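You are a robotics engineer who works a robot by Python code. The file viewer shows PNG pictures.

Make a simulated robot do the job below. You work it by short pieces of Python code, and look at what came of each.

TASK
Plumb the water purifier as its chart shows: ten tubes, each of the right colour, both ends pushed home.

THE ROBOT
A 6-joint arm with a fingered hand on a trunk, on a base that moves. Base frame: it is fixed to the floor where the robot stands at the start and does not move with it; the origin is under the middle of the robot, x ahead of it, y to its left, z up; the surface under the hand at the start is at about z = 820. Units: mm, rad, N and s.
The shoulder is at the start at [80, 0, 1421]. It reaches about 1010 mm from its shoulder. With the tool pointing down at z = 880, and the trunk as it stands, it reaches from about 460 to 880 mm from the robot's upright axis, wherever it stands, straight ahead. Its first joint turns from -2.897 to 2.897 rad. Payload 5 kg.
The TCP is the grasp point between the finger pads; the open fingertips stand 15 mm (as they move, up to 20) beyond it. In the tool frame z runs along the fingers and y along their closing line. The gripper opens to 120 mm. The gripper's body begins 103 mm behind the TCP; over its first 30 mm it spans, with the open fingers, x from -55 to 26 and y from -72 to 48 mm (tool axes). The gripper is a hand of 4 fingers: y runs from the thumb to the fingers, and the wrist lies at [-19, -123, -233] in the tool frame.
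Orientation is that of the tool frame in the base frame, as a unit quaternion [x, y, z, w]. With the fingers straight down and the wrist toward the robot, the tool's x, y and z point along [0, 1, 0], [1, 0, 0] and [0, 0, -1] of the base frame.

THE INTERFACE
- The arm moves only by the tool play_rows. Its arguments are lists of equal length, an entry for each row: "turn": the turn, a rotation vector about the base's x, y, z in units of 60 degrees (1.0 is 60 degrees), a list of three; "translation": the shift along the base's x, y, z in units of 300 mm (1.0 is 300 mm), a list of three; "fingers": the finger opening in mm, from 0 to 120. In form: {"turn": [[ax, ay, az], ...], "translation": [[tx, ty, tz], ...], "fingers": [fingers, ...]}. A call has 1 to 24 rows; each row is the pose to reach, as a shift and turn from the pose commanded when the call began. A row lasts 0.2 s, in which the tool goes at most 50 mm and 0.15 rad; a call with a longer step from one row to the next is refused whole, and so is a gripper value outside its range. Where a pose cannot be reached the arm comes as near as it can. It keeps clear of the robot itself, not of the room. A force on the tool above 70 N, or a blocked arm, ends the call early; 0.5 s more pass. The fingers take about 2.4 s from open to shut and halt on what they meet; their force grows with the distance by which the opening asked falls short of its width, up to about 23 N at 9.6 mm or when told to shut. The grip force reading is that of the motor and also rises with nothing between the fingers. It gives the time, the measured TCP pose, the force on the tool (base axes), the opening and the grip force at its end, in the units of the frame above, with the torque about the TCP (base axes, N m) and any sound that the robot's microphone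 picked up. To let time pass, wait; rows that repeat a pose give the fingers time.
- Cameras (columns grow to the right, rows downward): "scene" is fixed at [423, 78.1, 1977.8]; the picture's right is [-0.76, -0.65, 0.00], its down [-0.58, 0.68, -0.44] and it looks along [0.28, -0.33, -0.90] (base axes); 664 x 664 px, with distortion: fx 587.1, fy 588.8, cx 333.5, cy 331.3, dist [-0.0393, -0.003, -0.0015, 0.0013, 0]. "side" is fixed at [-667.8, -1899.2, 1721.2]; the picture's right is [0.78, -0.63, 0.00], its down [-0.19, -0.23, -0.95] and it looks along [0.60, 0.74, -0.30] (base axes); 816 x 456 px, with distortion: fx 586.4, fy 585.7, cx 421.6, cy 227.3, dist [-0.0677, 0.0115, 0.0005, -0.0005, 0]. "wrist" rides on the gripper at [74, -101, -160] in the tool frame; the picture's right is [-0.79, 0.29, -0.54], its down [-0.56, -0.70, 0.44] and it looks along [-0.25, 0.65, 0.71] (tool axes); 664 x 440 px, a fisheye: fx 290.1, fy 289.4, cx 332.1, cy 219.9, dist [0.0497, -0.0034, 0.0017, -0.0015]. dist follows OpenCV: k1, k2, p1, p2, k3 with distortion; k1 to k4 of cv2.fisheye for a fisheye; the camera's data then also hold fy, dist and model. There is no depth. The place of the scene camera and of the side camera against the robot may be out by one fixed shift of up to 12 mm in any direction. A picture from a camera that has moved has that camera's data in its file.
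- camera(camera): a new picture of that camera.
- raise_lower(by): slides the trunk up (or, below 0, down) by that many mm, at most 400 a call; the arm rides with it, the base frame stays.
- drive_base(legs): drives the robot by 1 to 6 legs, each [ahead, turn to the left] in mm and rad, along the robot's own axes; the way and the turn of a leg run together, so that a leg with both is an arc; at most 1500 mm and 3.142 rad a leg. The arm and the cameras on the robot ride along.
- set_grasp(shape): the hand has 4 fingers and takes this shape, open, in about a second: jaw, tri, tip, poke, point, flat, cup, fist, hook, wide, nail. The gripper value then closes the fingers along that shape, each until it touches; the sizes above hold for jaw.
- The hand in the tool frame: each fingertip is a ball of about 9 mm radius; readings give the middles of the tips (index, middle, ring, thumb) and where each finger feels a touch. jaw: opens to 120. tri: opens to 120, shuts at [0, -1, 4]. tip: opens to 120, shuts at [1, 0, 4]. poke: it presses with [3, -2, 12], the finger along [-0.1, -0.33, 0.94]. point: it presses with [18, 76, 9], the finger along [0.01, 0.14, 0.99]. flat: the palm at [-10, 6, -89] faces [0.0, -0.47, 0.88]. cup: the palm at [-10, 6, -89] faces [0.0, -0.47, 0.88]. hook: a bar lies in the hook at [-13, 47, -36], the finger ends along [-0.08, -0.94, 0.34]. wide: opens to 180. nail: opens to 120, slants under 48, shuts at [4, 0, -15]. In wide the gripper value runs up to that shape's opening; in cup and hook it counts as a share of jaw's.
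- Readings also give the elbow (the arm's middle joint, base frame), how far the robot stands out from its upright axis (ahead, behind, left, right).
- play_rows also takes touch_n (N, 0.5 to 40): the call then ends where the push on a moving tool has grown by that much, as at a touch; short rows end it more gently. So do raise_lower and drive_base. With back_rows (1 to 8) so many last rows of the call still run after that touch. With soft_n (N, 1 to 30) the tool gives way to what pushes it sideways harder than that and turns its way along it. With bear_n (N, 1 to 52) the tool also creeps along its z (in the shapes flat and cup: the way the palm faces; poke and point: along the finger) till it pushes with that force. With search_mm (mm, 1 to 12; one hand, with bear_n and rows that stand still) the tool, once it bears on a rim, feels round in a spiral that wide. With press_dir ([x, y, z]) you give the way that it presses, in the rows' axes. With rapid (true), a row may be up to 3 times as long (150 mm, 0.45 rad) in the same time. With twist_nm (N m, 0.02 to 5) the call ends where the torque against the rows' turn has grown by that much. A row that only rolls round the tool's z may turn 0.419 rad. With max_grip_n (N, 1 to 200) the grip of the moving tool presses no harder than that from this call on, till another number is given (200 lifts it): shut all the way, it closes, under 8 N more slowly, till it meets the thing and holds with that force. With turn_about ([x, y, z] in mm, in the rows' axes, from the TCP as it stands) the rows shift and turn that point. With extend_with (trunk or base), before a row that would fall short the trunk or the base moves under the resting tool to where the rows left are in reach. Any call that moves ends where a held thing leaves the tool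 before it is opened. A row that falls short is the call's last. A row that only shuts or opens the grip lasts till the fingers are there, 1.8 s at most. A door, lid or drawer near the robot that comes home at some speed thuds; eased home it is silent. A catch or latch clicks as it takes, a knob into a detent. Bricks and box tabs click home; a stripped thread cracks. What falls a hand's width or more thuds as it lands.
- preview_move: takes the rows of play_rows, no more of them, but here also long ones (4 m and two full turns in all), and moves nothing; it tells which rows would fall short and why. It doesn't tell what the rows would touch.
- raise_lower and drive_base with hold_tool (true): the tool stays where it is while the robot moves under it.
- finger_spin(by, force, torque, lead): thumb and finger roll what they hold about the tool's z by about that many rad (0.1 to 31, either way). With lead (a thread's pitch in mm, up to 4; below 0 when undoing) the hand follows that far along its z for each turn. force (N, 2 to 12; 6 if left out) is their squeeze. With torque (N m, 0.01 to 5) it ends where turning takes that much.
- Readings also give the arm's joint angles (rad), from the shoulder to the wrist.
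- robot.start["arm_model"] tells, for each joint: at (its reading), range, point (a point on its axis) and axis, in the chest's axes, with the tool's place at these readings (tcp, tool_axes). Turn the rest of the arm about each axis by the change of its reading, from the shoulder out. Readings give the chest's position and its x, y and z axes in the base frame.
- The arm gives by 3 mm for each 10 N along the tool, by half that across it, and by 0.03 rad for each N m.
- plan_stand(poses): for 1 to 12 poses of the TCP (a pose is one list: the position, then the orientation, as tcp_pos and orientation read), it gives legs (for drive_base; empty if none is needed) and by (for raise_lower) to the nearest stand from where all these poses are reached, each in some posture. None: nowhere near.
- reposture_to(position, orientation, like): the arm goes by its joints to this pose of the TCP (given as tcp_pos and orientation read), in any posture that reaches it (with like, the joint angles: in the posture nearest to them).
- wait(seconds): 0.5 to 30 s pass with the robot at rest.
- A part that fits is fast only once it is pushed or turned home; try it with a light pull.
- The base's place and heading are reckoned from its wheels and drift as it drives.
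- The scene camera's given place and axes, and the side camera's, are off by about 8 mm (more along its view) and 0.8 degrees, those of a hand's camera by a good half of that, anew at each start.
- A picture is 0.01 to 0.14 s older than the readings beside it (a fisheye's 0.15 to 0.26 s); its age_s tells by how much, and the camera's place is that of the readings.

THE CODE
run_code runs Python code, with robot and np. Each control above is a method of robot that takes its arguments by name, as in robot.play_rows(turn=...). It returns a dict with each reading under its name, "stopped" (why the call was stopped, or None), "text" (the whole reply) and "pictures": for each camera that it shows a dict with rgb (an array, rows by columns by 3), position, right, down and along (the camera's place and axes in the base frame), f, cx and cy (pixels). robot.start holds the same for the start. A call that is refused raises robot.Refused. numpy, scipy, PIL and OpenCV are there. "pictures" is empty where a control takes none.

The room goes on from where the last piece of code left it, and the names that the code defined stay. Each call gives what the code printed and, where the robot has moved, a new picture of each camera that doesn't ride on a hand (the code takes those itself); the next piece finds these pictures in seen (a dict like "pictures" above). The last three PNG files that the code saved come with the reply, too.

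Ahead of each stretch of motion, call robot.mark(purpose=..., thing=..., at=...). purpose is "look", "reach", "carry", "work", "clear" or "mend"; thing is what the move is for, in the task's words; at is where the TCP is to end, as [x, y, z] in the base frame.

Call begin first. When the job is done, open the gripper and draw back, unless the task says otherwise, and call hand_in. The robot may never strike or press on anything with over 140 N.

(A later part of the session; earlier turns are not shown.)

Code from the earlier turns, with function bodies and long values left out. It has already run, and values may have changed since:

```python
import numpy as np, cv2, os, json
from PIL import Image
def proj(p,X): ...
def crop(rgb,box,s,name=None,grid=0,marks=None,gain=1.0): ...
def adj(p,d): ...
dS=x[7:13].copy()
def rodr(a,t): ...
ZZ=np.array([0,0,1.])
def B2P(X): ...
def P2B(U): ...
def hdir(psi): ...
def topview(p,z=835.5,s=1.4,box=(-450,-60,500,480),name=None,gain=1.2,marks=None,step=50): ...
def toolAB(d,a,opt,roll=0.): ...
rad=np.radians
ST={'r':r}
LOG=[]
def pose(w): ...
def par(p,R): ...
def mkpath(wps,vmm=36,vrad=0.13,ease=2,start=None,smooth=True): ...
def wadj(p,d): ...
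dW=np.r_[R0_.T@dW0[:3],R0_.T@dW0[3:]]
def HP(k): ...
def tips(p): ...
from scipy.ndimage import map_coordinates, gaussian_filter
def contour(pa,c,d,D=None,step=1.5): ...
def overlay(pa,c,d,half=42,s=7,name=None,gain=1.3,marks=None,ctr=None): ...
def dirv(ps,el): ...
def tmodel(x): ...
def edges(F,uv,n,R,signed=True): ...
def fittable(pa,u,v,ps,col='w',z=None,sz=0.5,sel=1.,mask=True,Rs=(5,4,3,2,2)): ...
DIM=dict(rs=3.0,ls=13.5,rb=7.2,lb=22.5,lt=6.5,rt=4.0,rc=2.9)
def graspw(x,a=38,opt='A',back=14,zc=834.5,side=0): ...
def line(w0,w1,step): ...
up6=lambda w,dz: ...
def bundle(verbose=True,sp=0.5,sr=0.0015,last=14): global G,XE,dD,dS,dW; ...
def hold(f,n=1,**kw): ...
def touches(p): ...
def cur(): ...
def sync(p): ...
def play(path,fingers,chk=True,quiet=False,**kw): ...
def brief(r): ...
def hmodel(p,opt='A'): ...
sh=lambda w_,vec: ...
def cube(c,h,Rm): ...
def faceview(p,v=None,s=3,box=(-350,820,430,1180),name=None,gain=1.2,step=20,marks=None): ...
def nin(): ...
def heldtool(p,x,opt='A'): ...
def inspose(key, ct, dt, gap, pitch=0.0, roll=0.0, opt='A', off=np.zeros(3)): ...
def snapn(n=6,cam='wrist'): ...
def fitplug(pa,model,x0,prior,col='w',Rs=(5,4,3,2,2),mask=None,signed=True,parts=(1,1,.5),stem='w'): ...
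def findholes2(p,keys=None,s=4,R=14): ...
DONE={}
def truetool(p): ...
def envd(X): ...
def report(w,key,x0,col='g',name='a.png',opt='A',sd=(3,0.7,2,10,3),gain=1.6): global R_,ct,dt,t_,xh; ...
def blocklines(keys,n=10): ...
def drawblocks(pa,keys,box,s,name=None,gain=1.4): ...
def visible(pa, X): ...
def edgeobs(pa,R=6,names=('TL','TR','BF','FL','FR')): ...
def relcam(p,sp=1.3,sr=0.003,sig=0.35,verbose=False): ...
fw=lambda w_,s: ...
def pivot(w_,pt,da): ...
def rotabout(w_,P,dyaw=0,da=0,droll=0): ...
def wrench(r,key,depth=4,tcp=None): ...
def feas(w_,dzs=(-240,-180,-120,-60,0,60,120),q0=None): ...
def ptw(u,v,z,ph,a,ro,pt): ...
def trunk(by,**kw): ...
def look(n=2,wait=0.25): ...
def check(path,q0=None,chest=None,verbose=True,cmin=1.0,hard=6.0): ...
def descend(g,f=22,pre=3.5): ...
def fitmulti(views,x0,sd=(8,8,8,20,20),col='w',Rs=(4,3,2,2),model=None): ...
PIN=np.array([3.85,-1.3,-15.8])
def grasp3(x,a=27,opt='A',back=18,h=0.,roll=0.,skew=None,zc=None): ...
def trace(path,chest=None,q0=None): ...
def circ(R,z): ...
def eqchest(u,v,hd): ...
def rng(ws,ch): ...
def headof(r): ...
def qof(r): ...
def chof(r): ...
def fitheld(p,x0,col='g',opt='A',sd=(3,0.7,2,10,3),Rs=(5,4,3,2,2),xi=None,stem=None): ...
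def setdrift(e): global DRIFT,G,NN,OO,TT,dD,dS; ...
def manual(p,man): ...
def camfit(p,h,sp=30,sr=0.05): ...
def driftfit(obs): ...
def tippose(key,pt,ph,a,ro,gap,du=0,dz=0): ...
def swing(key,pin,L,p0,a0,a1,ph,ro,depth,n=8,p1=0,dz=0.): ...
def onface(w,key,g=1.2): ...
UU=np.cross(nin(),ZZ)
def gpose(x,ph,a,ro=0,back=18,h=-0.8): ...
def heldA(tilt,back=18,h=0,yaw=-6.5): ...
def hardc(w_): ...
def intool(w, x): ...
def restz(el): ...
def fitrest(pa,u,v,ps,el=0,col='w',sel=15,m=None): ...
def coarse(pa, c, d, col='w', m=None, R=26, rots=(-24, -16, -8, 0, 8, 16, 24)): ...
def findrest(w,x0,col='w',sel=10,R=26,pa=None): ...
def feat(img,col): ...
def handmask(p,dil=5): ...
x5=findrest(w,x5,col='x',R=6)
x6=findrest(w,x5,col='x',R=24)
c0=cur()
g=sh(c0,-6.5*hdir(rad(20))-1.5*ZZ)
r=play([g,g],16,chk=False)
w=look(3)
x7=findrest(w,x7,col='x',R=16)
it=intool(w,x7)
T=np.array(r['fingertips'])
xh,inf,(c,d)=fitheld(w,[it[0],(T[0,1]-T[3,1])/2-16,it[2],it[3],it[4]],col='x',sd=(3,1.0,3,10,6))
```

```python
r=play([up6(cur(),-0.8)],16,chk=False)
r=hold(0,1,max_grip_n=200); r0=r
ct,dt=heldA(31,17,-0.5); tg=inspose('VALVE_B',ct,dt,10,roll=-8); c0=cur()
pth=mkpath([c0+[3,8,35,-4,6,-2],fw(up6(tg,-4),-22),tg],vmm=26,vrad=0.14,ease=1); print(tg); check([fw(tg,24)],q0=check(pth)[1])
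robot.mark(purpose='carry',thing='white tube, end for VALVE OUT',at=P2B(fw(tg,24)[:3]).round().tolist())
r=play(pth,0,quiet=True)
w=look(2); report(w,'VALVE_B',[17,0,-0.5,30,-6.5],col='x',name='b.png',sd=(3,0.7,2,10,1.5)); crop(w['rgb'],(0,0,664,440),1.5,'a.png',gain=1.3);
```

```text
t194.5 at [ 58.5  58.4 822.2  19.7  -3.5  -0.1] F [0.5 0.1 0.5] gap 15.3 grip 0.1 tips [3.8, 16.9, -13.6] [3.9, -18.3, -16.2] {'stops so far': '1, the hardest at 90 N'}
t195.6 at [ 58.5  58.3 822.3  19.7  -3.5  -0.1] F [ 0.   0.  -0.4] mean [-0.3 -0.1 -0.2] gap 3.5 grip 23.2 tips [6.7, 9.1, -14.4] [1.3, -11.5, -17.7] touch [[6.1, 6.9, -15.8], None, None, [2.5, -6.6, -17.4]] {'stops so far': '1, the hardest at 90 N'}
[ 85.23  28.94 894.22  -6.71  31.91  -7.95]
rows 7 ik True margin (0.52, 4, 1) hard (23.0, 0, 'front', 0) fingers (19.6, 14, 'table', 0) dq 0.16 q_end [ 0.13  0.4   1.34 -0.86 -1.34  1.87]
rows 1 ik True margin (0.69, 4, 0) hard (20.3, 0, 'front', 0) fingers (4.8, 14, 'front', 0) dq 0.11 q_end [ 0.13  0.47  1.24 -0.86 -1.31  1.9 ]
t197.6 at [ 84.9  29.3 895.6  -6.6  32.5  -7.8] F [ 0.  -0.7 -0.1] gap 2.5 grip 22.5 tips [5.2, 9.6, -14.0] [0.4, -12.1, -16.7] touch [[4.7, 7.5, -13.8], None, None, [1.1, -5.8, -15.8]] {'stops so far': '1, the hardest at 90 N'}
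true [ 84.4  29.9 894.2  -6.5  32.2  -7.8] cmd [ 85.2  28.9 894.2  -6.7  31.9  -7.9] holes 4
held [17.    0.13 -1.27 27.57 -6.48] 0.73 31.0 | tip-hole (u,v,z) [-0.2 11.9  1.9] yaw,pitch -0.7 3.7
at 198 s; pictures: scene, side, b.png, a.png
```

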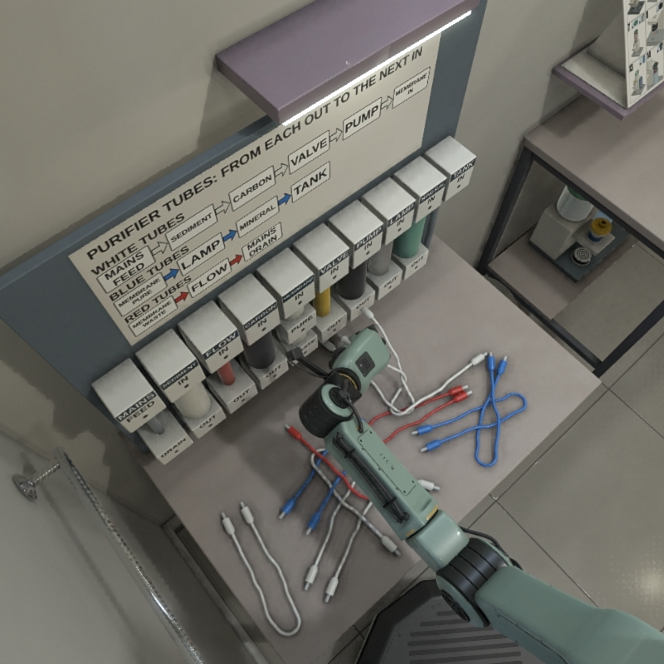

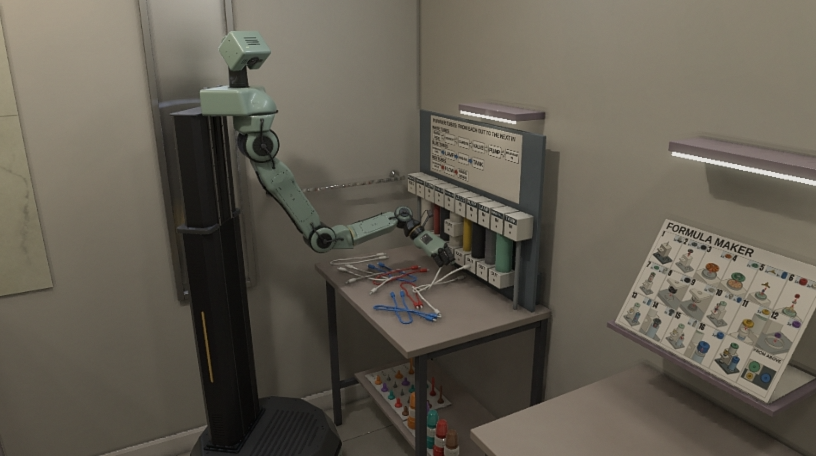

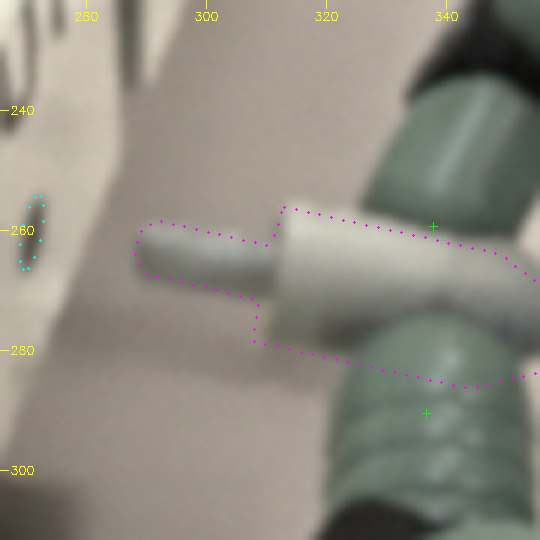

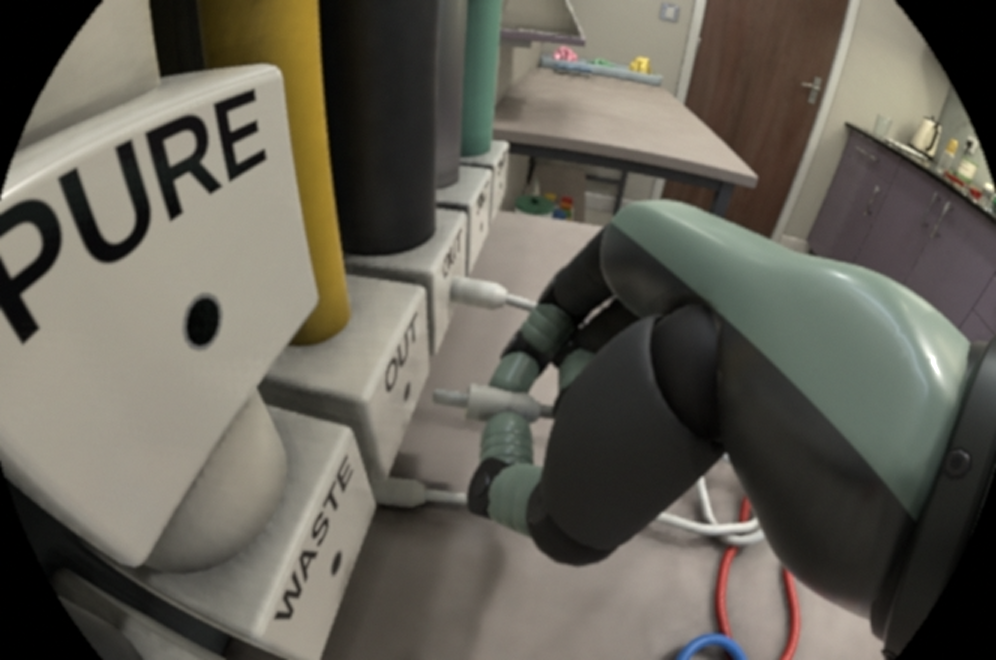

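```python
ST['cmd']=w['true']
print(inspose('VALVE_B',ct,dt,3,pitch=1.5,roll=-8),inspose('VALVE_B',ct,dt,3,pitch=-1.5,roll=-8))
def ipose(key,gap,pitch=0.,roll=0.,off=np.zeros(3),dyaw=0):
    n=nin(); D=np.cos(rad(pitch))*(np.cos(rad(dyaw))*n-np.sin(rad(dyaw))*UU)+np.sin(rad(pitch))*ZZ
    a=np.arctan2(dt[2],abs(dt[0])); R0=toolAB(D,a,'A' if dt[0]>0 else 'B',rad(roll))
    v=np.cross(R0@dt,D); s=np.linalg.norm(v); R=(rodr(v/s,np.arcsin(s)) if s>1e-9 else np.eye(3))@R0
    return par(HP(key)-gap*n+off-R@(ct+DIM['ls']*dt),R)
a1=ipose('VALVE_B',3,1.5,-8); print(a1); check([a1,fw(a1,10),fw(a1,18)])
r=play(line(cur(),a1,4.5),0,chk=False)
r=play(line(a1,fw(a1,10),1.25),0,touch_n=4.5,chk=False); print(wrench(r,'VALVE_B'))
w=look(2); report(w,'VALVE_B',xh,col='x',name='b.png',sd=(3,0.7,2,10,1.5));
```

```text
[ 84.18  21.61 893.24  -6.9   29.98  -7.77] [ 84.18  22.43 894.62  -6.48  26.97  -8.12]
[ 84.18  21.61 893.24  -6.9   29.98  -7.77]
rows 3 ik True margin (0.65, 4, 0) hard (13.3, 0, 'front', 2) fingers (2.8, 14, 'front', 2) dq 0.06 q_end [ 0.13  0.49  1.21 -0.85 -1.34  1.89]
t198.5 at [ 84.6  21.  894.2  -7.4  30.2  -7.9] F [-0.1  0.7  0.1] gap 2.5 grip 23.2 tips [5.2, 9.6, -14.0] [0.4, -12.1, -16.7] touch [[5.4, 7.7, -14.4], None, None, [0.8, -5.4, -15.5]] {'stops so far': '1, the hardest at 90 N'}
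t200.5 at [ 85.1  14.8 894.   -7.5  30.3  -7.8] F [ 2.2  2.  -1.4] gap 2.8 grip 23.2 tips [5.3, 12.2, -14.1] [0.4, -12.1, -16.7] touch [[4.9, 9.8, -14.2], None, None, [0.5, -6.5, -16.2]] STOP stopped in row 8: the force on the tool changed by as much as was asked; the commanded pose now lies on the ro {'stops so far': '1, the hardest at 90 N'}
(array([-2. , -2.2, -1.4]), array([-18.,  -3.,   8.]))
true [ 83.7  14.7 893.   -7.3  30.2  -7.8] cmd [ 85.1  14.8 894.   -7.5  30.3  -7.8] holes 2
held [16.98  0.21 -1.55 30.01 -6.51] 0.67 19.0 | tip-hole (u,v,z) [ 1.1 -3.7 -1. ] yaw,pitch 0.7 -0.7
at 200 s; pictures: scene, side, b.png
```

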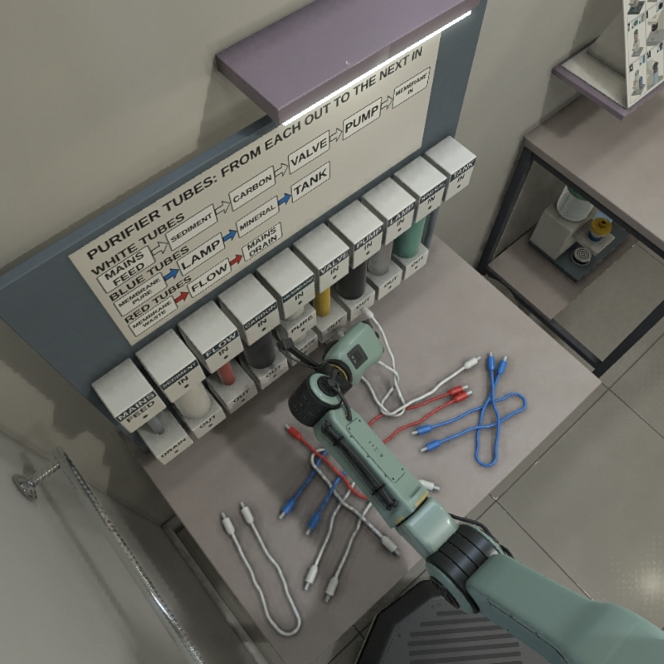

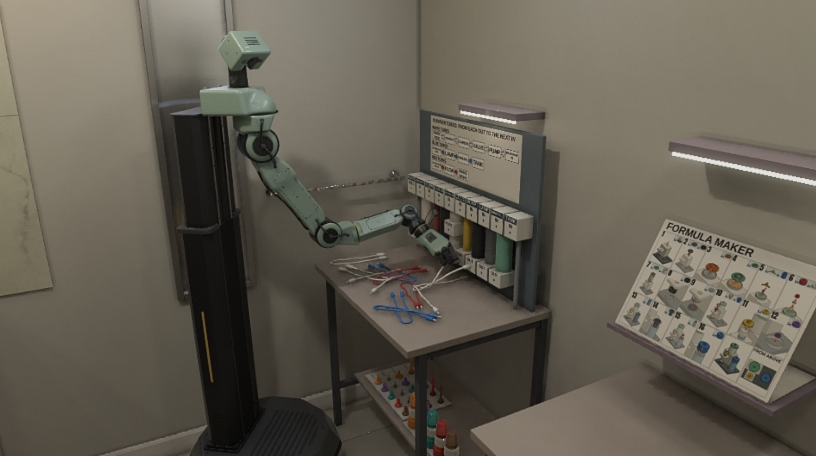

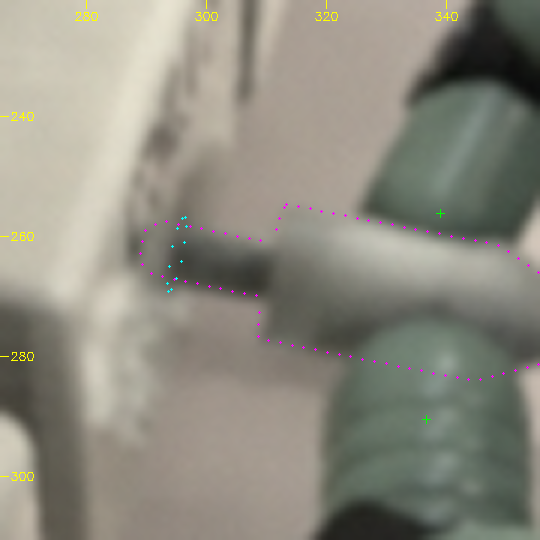

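```python
ST['cmd']=w['true']; c0=sh(cur(),1.2*UU-0.8*ZZ)
r=play(np.r_[[fw(c0,1)],line(fw(c0,1),fw(c0,15),1.5)],0,touch_n=12,chk=False); print(wrench(r,'VALVE_B'))
w=look(2); report(w,'VALVE_B',xh,col='x',name='b.png',sd=(3,0.7,2,10,3));
```

```text
t202.8 at [ 86.1  11.4 893.5  -7.4  30.5  -7.9] F [ 0.3  5.8 -0.5] gap 3.2 grip 23.2 tips [5.3, 12.2, -14.1] [-1.5, -11.4, -18.2] touch [[4.7, 8.9, -13.8], None, None, [0.9, -5.6, -16.0]] STOP stopped in row 9: the force on the tool changed by as much as was asked; the commanded pose now lies on the ro {'stops so far': '1, the hardest at 90 N'}
(array([-5.8, -0.3, -0.5]), array([ 23.,  46., -67.]))
true [ 86.1  12.4 892.1  -7.5  30.2  -7.9] cmd [ 86.1  11.4 893.5  -7.4  30.5  -7.9] holes 2
held [16.67  0.22 -1.53 37.42 -7.45] 0.82 19.0 | tip-hole (u,v,z) [ 3.8 -4.5 -5.5] yaw,pitch 0.9 -8.1
at 203 s; pictures: scene, side, b.png
```

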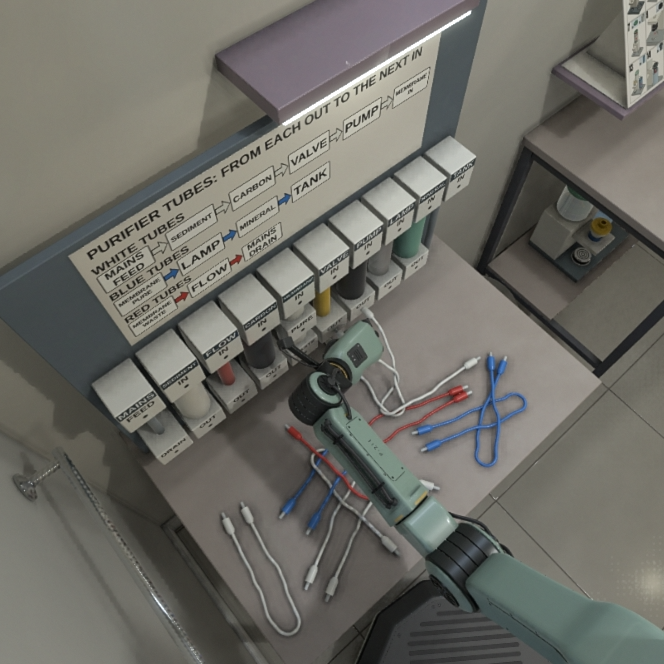

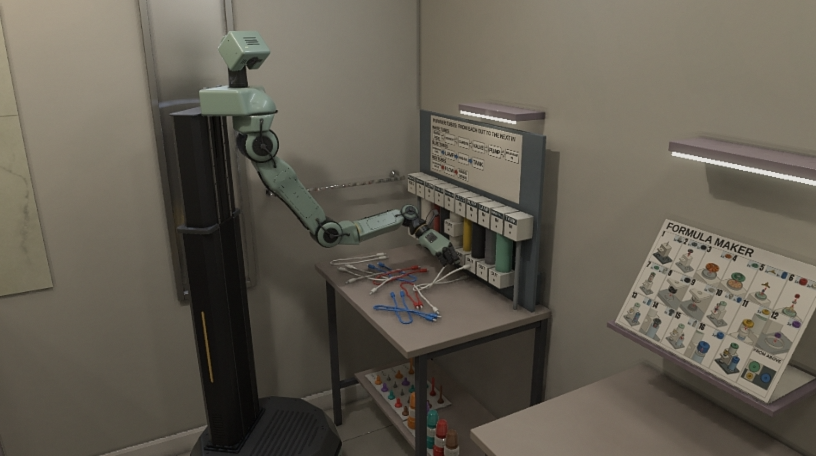

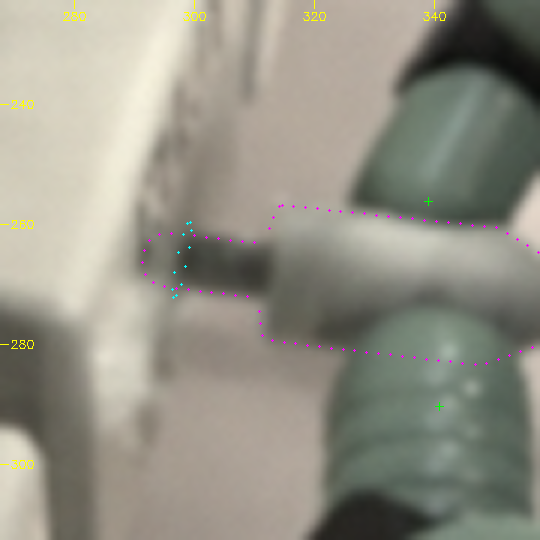

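```python
def pinchw(w):
    t,R=pose(w['true']); T=np.array(w['r']['fingertips']); return t+R@((T[0]+T[3])/2), (T[0]+T[3])/2
def state(w,key):
    P,m=pinchw(w); d=P-HP(key); T=np.array(w['r']['fingertips'])
    print('pinch-hole (right,out,up)',np.array([d@UU,-d@nin(),d[2]]).round(1),'tipline',round(np.degrees(np.arctan2(T[0,0]-T[3,0],T[0,1]-T[3,1])),1)); return d
d=state(w,'VALVE_B'); ST['cmd']=w['true']; P,m=pinchw(w)
def pinpose(key,m,out,ph,a,ro,right=0.,up=0.): return ptw(*B2P(HP(key)-out*nin()+right*UU+up*ZZ),ph,a,ro,m)
out=-d@nin(); a1=pinpose('VALVE_B',m,out+1.0,-14,33.5,-8,right=-0.3,up=-1.0); print(a1); check([a1,fw(a1,11),fw(a1,15)])
r=play(mkpath([a1],vmm=2,vrad=0.04,ease=0),0,chk=False); print(wrench(r,'VALVE_B'))
r=play(line(a1,fw(a1,18),1.5),0,touch_n=13,chk=False); print(wrench(r,'VALVE_B'))
w=look(2); state(w,'VALVE_B'); report(w,'VALVE_B',[16.7,0.2,-1.5,33,-14],col='x',name='b.png',sd=(3,0.7,2,10,2));
```

```text
pinch-hole (right,out,up) [ 3.3 25.9 -2.8] tipline 16.1
[ 83.37  12.85 894.28 -14.    33.5   -8.  ]
rows 3 ik True margin (0.61, 4, 0) hard (1.8, 0, 'front', 2) fingers (-7.5, 14, 'front', 2) dq 0.15 q_end [ 0.11  0.54  1.1  -0.92 -1.38  2.07]
t203.8 at [ 83.   12.3 894.4 -13.5  33.4  -7.8] F [ 1.9  3.8 -3.6] gap 2.5 grip 22.9 tips [5.3, 12.2, -14.1] [-1.5, -11.8, -16.6] touch [[5.7, 9.5, -13.8], None, None, [1.3, -5.4, -15.8]] {'stops so far': '1, the hardest at 90 N'}
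(array([-3.8, -1.9, -3.6]), array([-10., -26.,  16.]))
t205.9 at [ 83.    8.4 893.5 -13.9  33.4  -7.8] F [ 0.7  4.9 -0.6] gap 3.1 grip 23.4 tips [5.3, 12.2, -14.1] [-1.5, -11.8, -16.6] touch [[4.4, 9.3, -14.0], None, None, [1.5, -4.2, -15.3]] STOP stopped in row 8: the force on the tool changed by as much as was asked; the commanded pose now lies on the ro {'stops so far': '1, the hardest at 90 N'}
(array([-4.9, -0.7, -0.6]), array([ -7.,  47., -39.]))
true [ 84.4   8.6 891.4 -13.7  33.4  -8. ] cmd [ 83.    8.4 893.5 -13.9  33.4  -7.8] holes 0
pinch-hole (right,out,up) [ 0.7 22.2 -4.5] tipline 15.8
held [ 16.37   0.38  -2.5   30.49 -13.83] 0.67 14.0 | tip-hole (u,v,z) [ 0.5 -7.9 -1.5] yaw,pitch -0.6 0.9
at 206 s; pictures: scene, side, b.png
```

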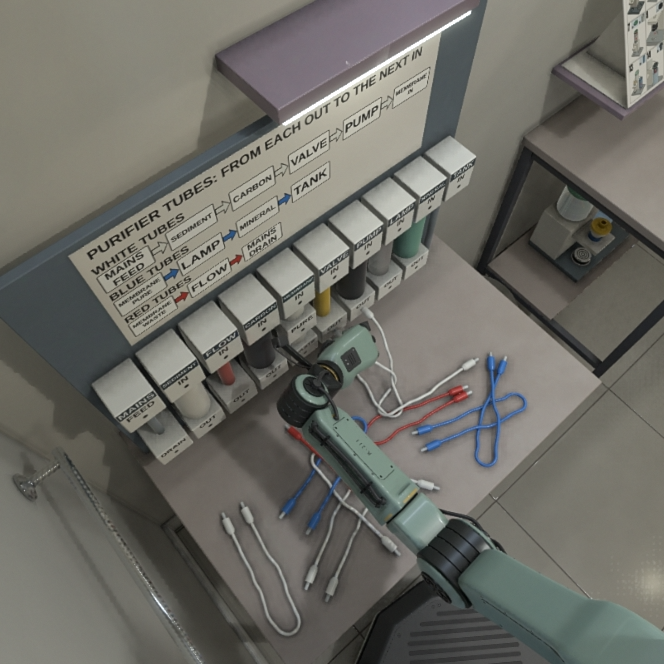

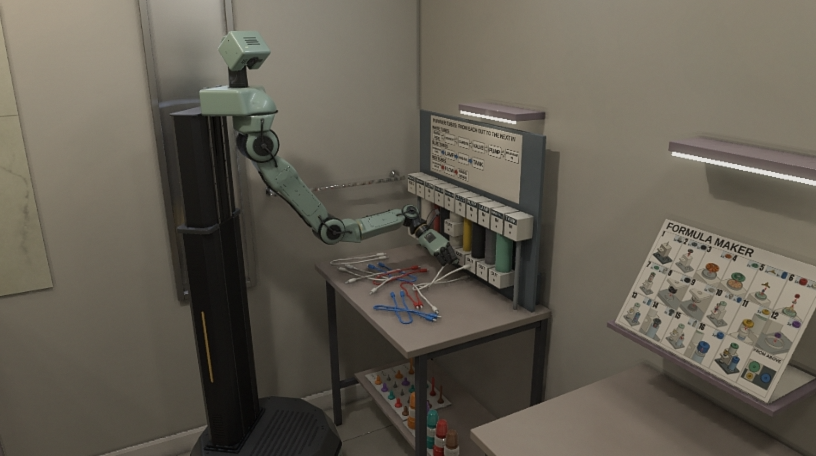

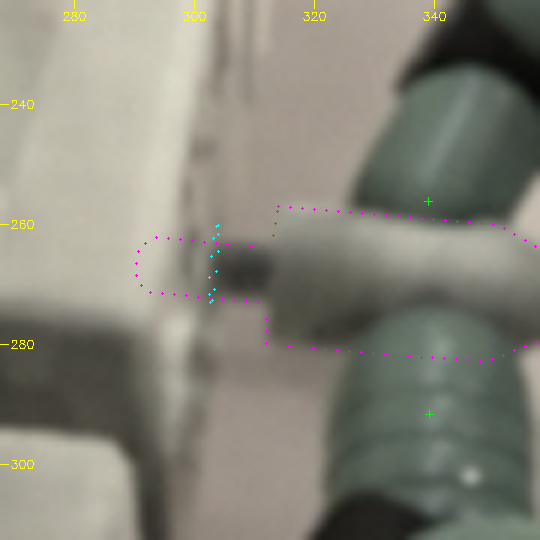

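```python
print([(l['time'],wrench(l,'VALVE_B')[1].tolist()) for l in LOG[-7:]])
ST['cmd']=w['true']; c0=cur(); out=-state(w,'VALVE_B')@nin()
r=play([fw(c0,-1.5)],16,chk=False); r=hold(17,1)
a1=pinpose('VALVE_B',PIN,out+1.5,-6,31,-8,right=0,up=-1.5); print(a1); check([a1,fw(a1,6),fw(a1,9)])
r=play(mkpath([a1],vmm=3,vrad=0.07,ease=0),17,chk=False)
w=look(2); state(w,'VALVE_B'); report(w,'VALVE_B',[18,0,-1,30,-6],col='x',name='a.png',sd=(3,1,2,10,1))
```

```text
[(195.6, [35.0, 30.0, -44.0]), (197.6, [-15.0, -47.0, -7.0]), (198.5, [28.0, -32.0, -6.0]), (200.5, [-18.0, -3.0, 8.0]), (202.8, [23.0, 46.0, -67.0]), (203.8, [-10.0, -26.0, 16.0]), (205.9, [-7.0, 47.0, -39.0])]
pinch-hole (right,out,up) [ 0.7 22.2 -4.5] tipline 15.8
t207.3 at [ 82.7   8.3 895.2 -13.7  33.4  -7.9] F [-0.2  0.3  0.2] gap 17.2 grip 0.1 tips [3.9, 18.5, -15.2] [3.1, -17.8, -17.1] {'stops so far': '1, the hardest at 90 N'}
t208.6 at [ 82.1   7.8 895.1 -13.7  33.4  -7.9] F [ 1.5  0.9 -0.1] mean [0.2 0.3 0.2] gap 16.9 grip 0.0 tips [3.9, 18.5, -15.2] [3.1, -17.8, -17.1] touch [[1.6, 10.2, -14.8], None, None, None] {'stops so far': '1, the hardest at 90 N'}
[ 84.26  11.91 893.02  -6.    31.    -8.  ]
rows 3 ik True margin (0.68, 4, 0) hard (17.0, 0, 'front', 2) fingers (3.1, 14, 'front', 2) dq 0.17 q_end [ 0.13  0.48  1.22 -0.86 -1.31  1.89]
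t209.6 at [ 83.    9.3 897.2  -5.7  30.9  -8. ] F [-1.1  0.1  0.2] gap 17.2 grip 0.1 tips [3.9, 18.5, -15.2] [3.1, -17.8, -17.1] {'stops so far': '1, the hardest at 90 N'}
true [ 79.9  11.  898.3  -5.9  31.1  -7.7] cmd [ 84.3  11.9 893.   -6.   31.   -8. ] holes 1
pinch-hole (right,out,up) [-2.7 23.5  4.1] tipline 1.3
held [17.93 -0.37  0.05 31.61 -6.02] 1.02 14.0 | tip-hole (u,v,z) [-3.1 -8.3  3.3] yaw,pitch -0.1 -1.3
at 210 s; pictures: scene, side, a.png
```

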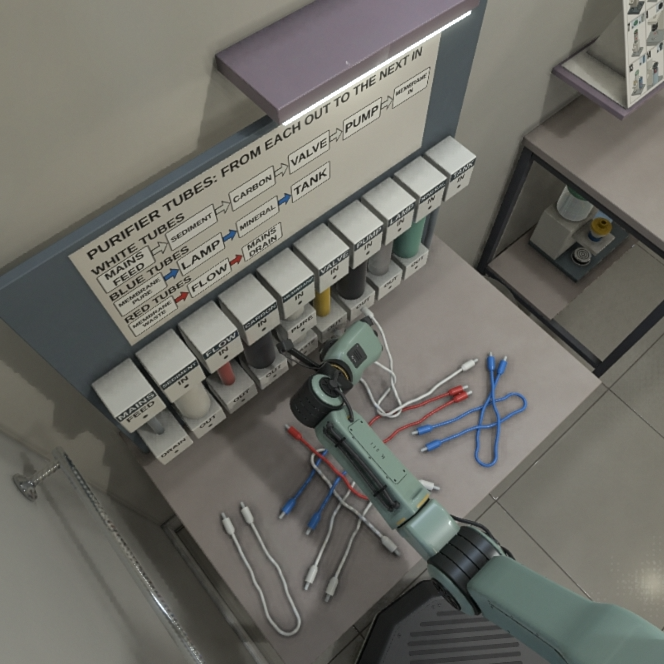

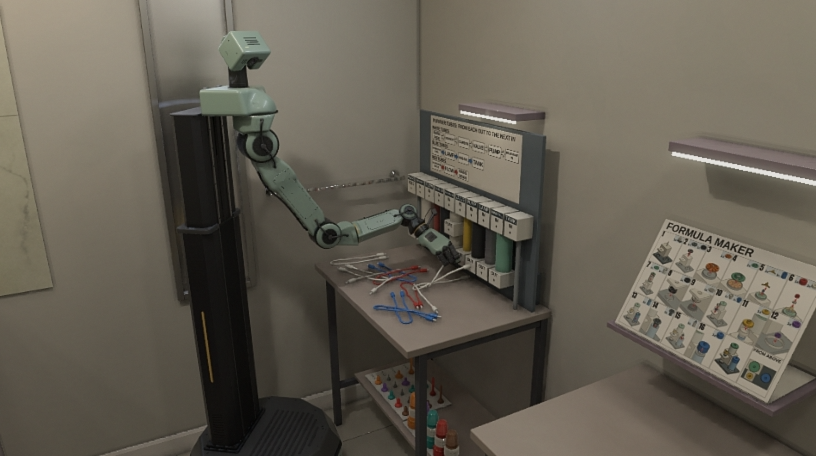

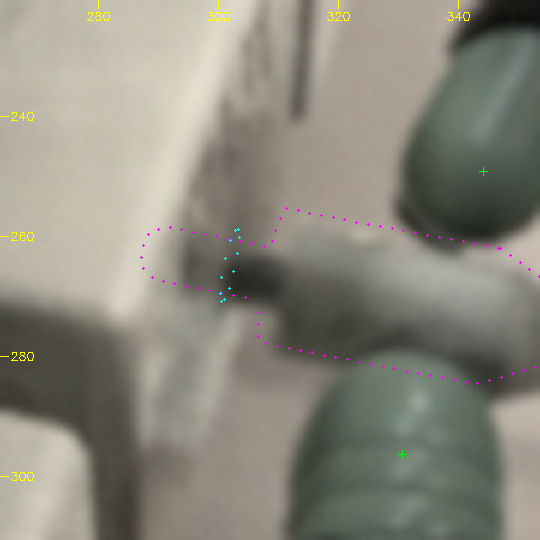

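```python
a2=fw(up6(cur(),-3),-1.5); r=play([a2],17,chk=False); r=hold(0,1,max_grip_n=13); print(wrench(r,'VALVE_B'))
robot.mark(purpose='work',thing='push the white plug home in VALVE OUT',at=P2B(fw(a2,7)[:3]).round().tolist())
r=play(line(a2,fw(a2,15),1.5),0,touch_n=13,chk=False); print(wrench(r,'VALVE_B'))
w=look(2); state(w,'VALVE_B'); report(w,'VALVE_B',[18,0,-1,30,-6],col='x',name='a.png',sd=(3,1,2,10,1));
```

```text
t210.0 at [ 82.9  10.5 894.6  -5.7  30.9  -8. ] F [-0.4 -0.5  0. ] gap 17.4 grip 0.0 tips [3.9, 18.5, -15.2] [3.1, -17.8, -17.1] {'stops so far': '1, the hardest at 90 N'}
t211.3 at [ 83.4  10.4 894.5  -5.9  31.1  -8.2] F [ 1.5 -0.2 -0.6] mean [0.6 0.4 0.3] gap 9.9 grip 13.1 tips [5.2, 13.0, -15.3] [2.4, -15.3, -17.6] touch [[3.7, 6.7, -15.0], None, None, [3.4, -7.0, -15.7]] {'stops so far': '1, the hardest at 90 N'}
(array([-0.4, -0.6,  0.3]), array([-33.,  29.,  43.]))
t213.6 at [ 82.9  -0.2 894.5  -6.   31.1  -8. ] F [-0.  12.2  2.7] gap 10.4 grip 12.8 tips [5.2, 13.0, -15.3] [0.9, -14.1, -18.1] touch [[4.0, 7.1, -14.9], None, None, [2.5, -7.0, -16.1]] {'stops so far': '1, the hardest at 90 N'}
(array([-12.2,  -0. ,   2.7]), array([-13.,  43.,  -1.]))
true [ 83.    1.5 894.5  -5.8  31.1  -8. ] cmd [ 84.3  -1.6 890.   -6.   31.   -8. ] holes 2
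pinch-hole (right,out,up) [-0.7 14.5  0.5] tipline 9.0
held [18.06 -0.13 -0.64 29.85 -6.  ] 0.57 4.0 | tip-hole (u,v,z) [ -1.2 -17.4   1.3] yaw,pitch -0.5 0.4
at 214 s; pictures: scene, side, a.png
```

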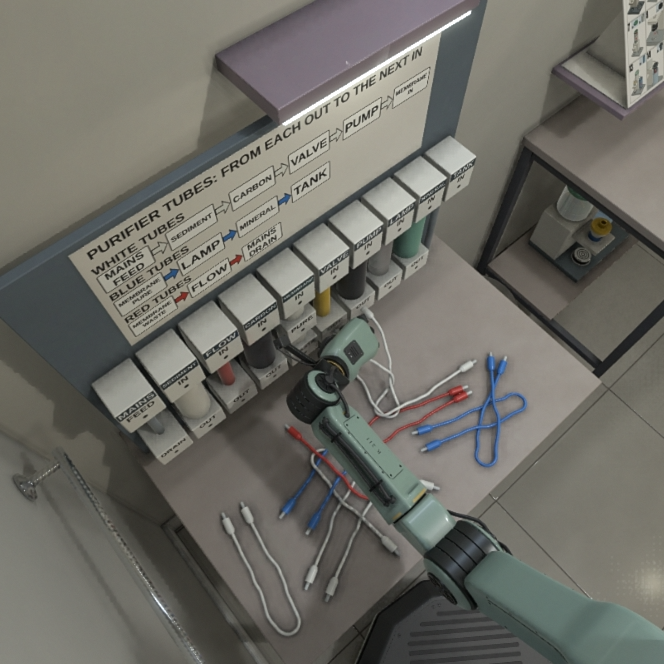

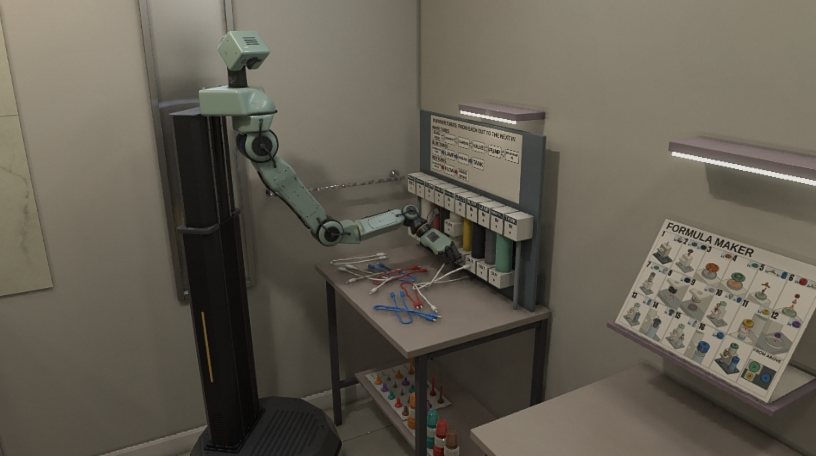

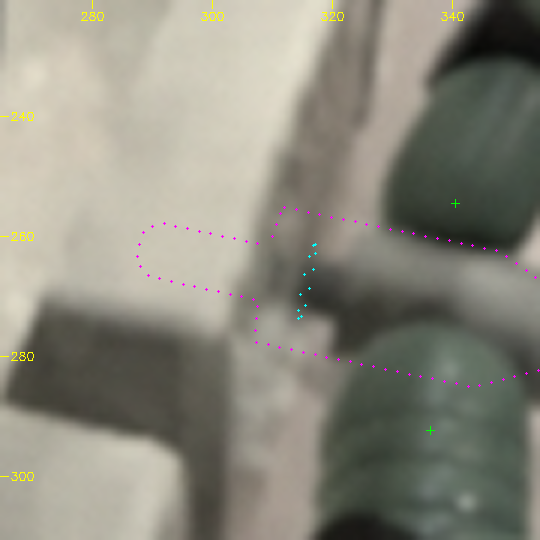

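```python
c0=cur(); a3=fw(up6(c0,0.6),-13.5)
r=play([fw(c0,-4)],15,chk=False); r=play([fw(c0,-8),a3],16,chk=False); r=hold(0,1,max_grip_n=200); print(wrench(r,'VALVE_B'))
w=snapn(2); crop(w['rgb'],(280,230,370,320),6,'a.png',gain=1.6,grid=20)
r=play(line(a3,fw(a3,11),2.2),0,chk=False); print(wrench(r,'VALVE_B'))
w=snapn(2); crop(w['rgb'],(280,230,370,320),6,'b.png',gain=1.6,grid=20);
```

```text
t214.3 at [ 82.   -0.  896.1  -5.7  31.3  -7.9] F [1.7 1.1 1.9] gap 12.7 grip 0.1 tips [5.0, 14.4, -14.9] [0.6, -16.3, -17.8] touch [[4.3, 8.2, -13.3], None, None, [1.4, -5.8, -16.6]] {'stops so far': '1, the hardest at 90 N'}
t215.0 at [ 82.9  10.3 894.3  -5.7  30.9  -8.1] F [ 0.2 -0.3  0.2] gap 15.4 grip 0.1 tips [5.0, 16.9, -15.8] [0.8, -17.2, -18.4] touch [[3.1, 7.9, -15.1], None, None, None] {'stops so far': '1, the hardest at 90 N'}
t215.7 at [ 82.7   9.9 893.9  -5.7  30.9  -8.1] F [ 1.   1.2 -0.3] mean [ 0.  -0.1  0. ] gap 12.2 grip 23.0 tips [5.3, 15.0, -15.6] [3.3, -13.5, -17.6] touch [[4.4, 9.2, -15.5], None, None, [2.6, -6.1, -16.4]] {'stops so far': '1, the hardest at 90 N'}
(array([ 0.1, -0. ,  0. ]), array([ 12., -19.,   1.]))
t217.4 at [ 82.7   4.1 895.5  -5.9  31.2  -8.1] F [ 0.5 11.2  1.5] gap 10.4 grip 22.4 tips [4.6, 13.4, -16.1] [0.7, -13.2, -18.3] touch [[4.5, 8.6, -15.4], None, None, [1.3, -5.9, -16.5]] {'heard': 'snap', 'stops so far': '1, the hardest at 90 N'}
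(array([-11.2,  -0.6,   1.5]), array([-42.,  37., -27.]))
at 217 s; pictures: scene, side, a.png, b.png
```

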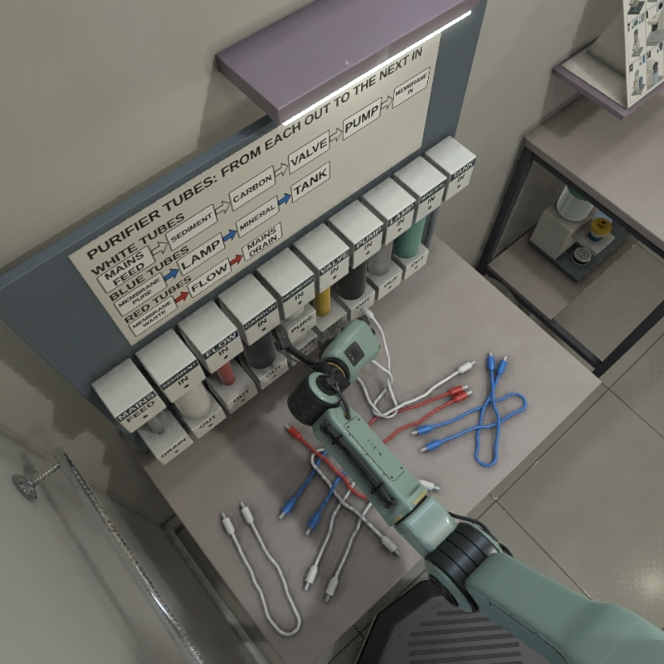

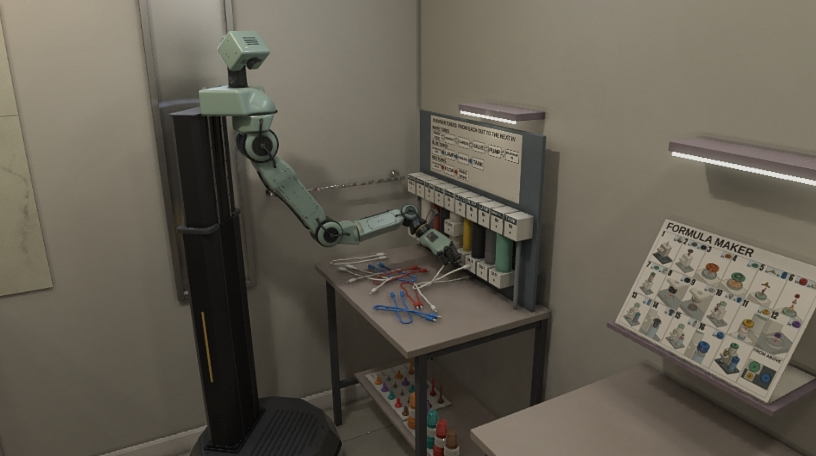

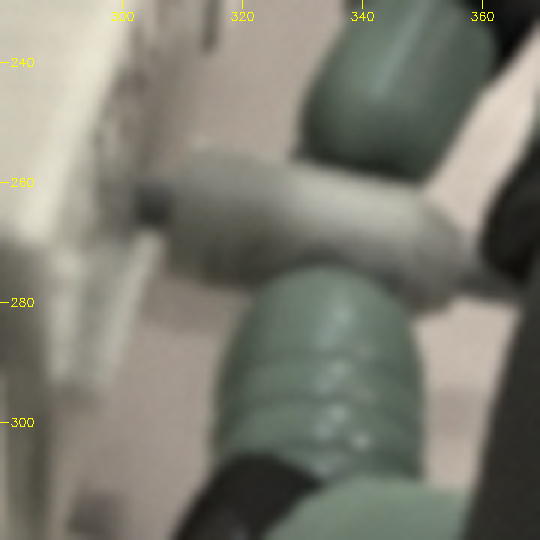

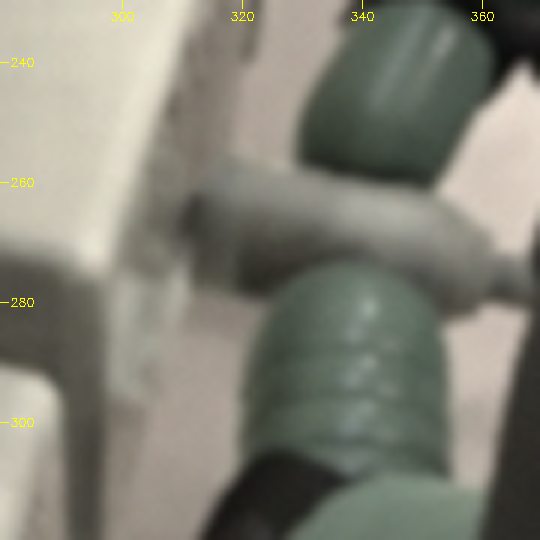

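```python
c0=cur(); r=play([fw(c0,3)],0,chk=False); F1=wrench(r,'VALVE_B')[0]
w=snapn(2); im1=crop(w['rgb'],(280,230,370,320),5,gain=1.6,grid=20)
r=play([fw(c0,-3),fw(c0,-9.5)],0,chk=False)
w=snapn(2); im2=crop(w['rgb'],(280,230,370,320),5,gain=1.6,grid=20)
Image.fromarray(np.hstack([im1,im2])).save('a.png')
```

```text
t217.8 at [ 83.6   3.  896.6  -5.9  31.2  -8.1] F [-0.8 14.4  0.5] gap 10.5 grip 23.4 tips [4.6, 13.4, -16.1] [-0.5, -13.2, -18.1] touch [[4.0, 8.6, -15.0], None, None, [0.6, -6.3, -15.6]] {'stops so far': '1, the hardest at 90 N'}
t218.6 at [ 82.3   4.4 895.6  -5.7  31.   -8.1] F [ 0.4 -4.7 -0.2] gap 9.7 grip 23.2 tips [5.5, 13.1, -15.5] [2.4, -12.4, -17.2] touch [[3.5, 7.5, -15.1], None, None, [2.1, -6.1, -16.3]] {'stops so far': '1, the hardest at 90 N'}
at 219 s; pictures: scene, side, a.png
```

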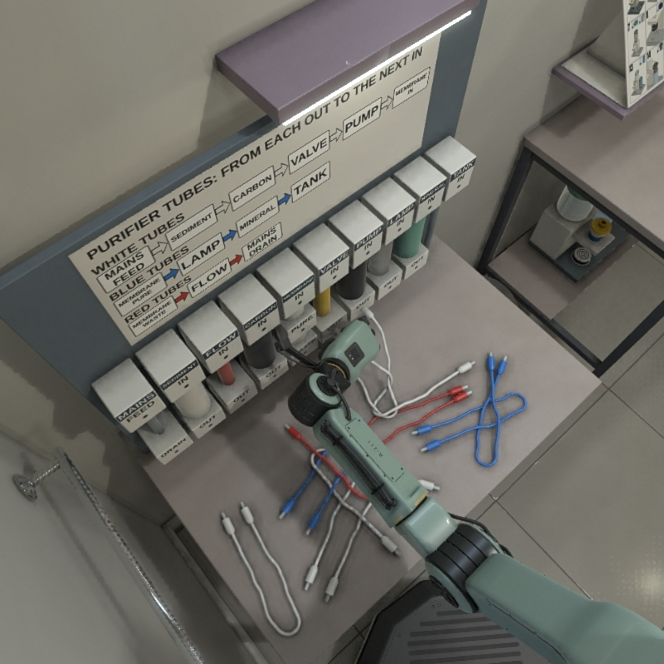

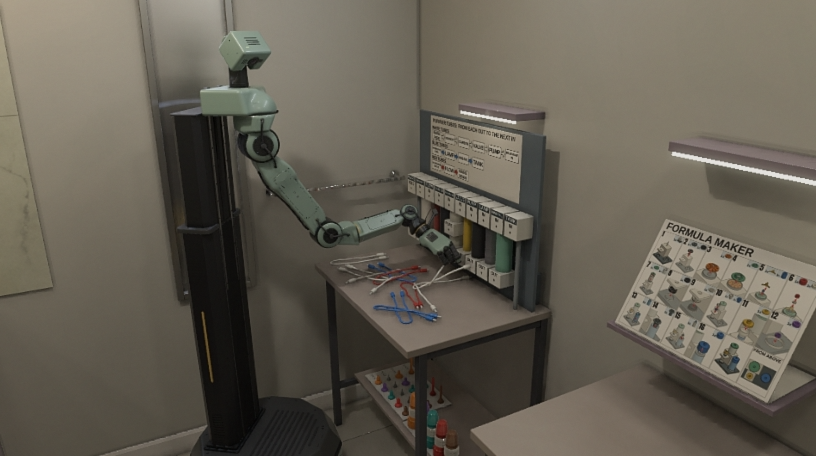

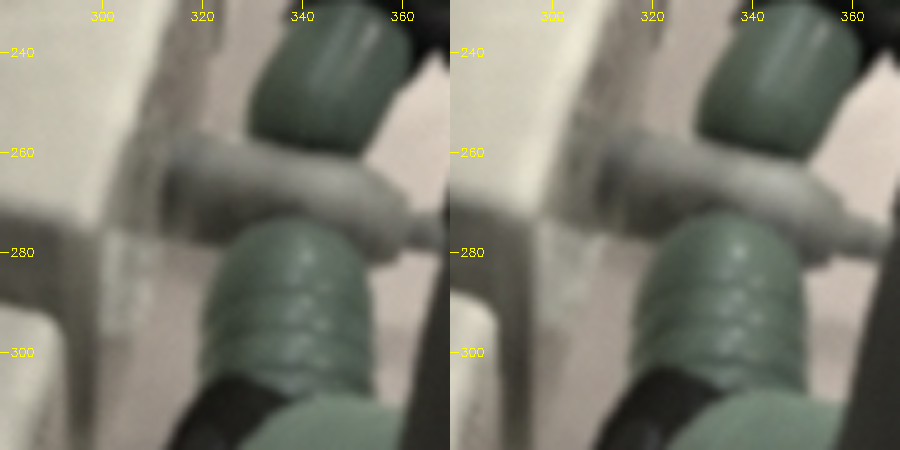

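```python
DONE['VALVE_B']='w'
robot.mark(purpose='clear',thing='white tube in VALVE OUT',at=P2B([110,150,990]).round().tolist())
c0=cur(); r=play([fw(c0,2.5)],22,chk=False)
c0=cur(); pth=mkpath([sh(c0,24*ZZ-8*nin()),sh(c0,70*ZZ-70*nin()),[110,150,990,-15,15,0]],vmm=34,ease=1)
r=play(pth,28)
w=look(3); crop(w['rgb'],(0,0,664,440),1.5,'b.png',gain=1.3)
S=adj(snapn(8,'scene'),dS); topview(S,z=830,s=1.3,box=(-420,-80,500,470),name='a.png');
```

```text
t219.3 at [ 83.2   5.  894.8  -5.7  30.9  -8.1] F [0.2 0.4 1.4] gap 12.1 grip 0.0 tips [5.8, 16.3, -15.3] [1.9, -15.6, -17.3] touch [[4.4, 7.2, -13.7], None, None, [2.0, -6.6, -15.1]] {'stops so far': '1, the hardest at 90 N'}
rows 7 ik True margin (0.06, 4, 6) hard (21.6, 0, 'front', 0) fingers (14.6, 14, 'front', 0) dq 0.14 q_end [ 0.23  0.41  1.79 -0.74 -1.95  1.45]
t221.2 at [107.3 148.4 992.4 -14.8  15.1   0.1] F [0.2 0.2 0. ] gap 27.5 grip 0.1 tips [4.2, 23.1, -15.1] [1.4, -23.0, -16.5] {'stops so far': '1, the hardest at 90 N'}
true [107.1 148.  994.8 -14.7  15.3  -0.1] cmd [110. 150. 990. -15.  15.   0.] holes 3
at 221 s; pictures: scene, side, b.png, a.png
```

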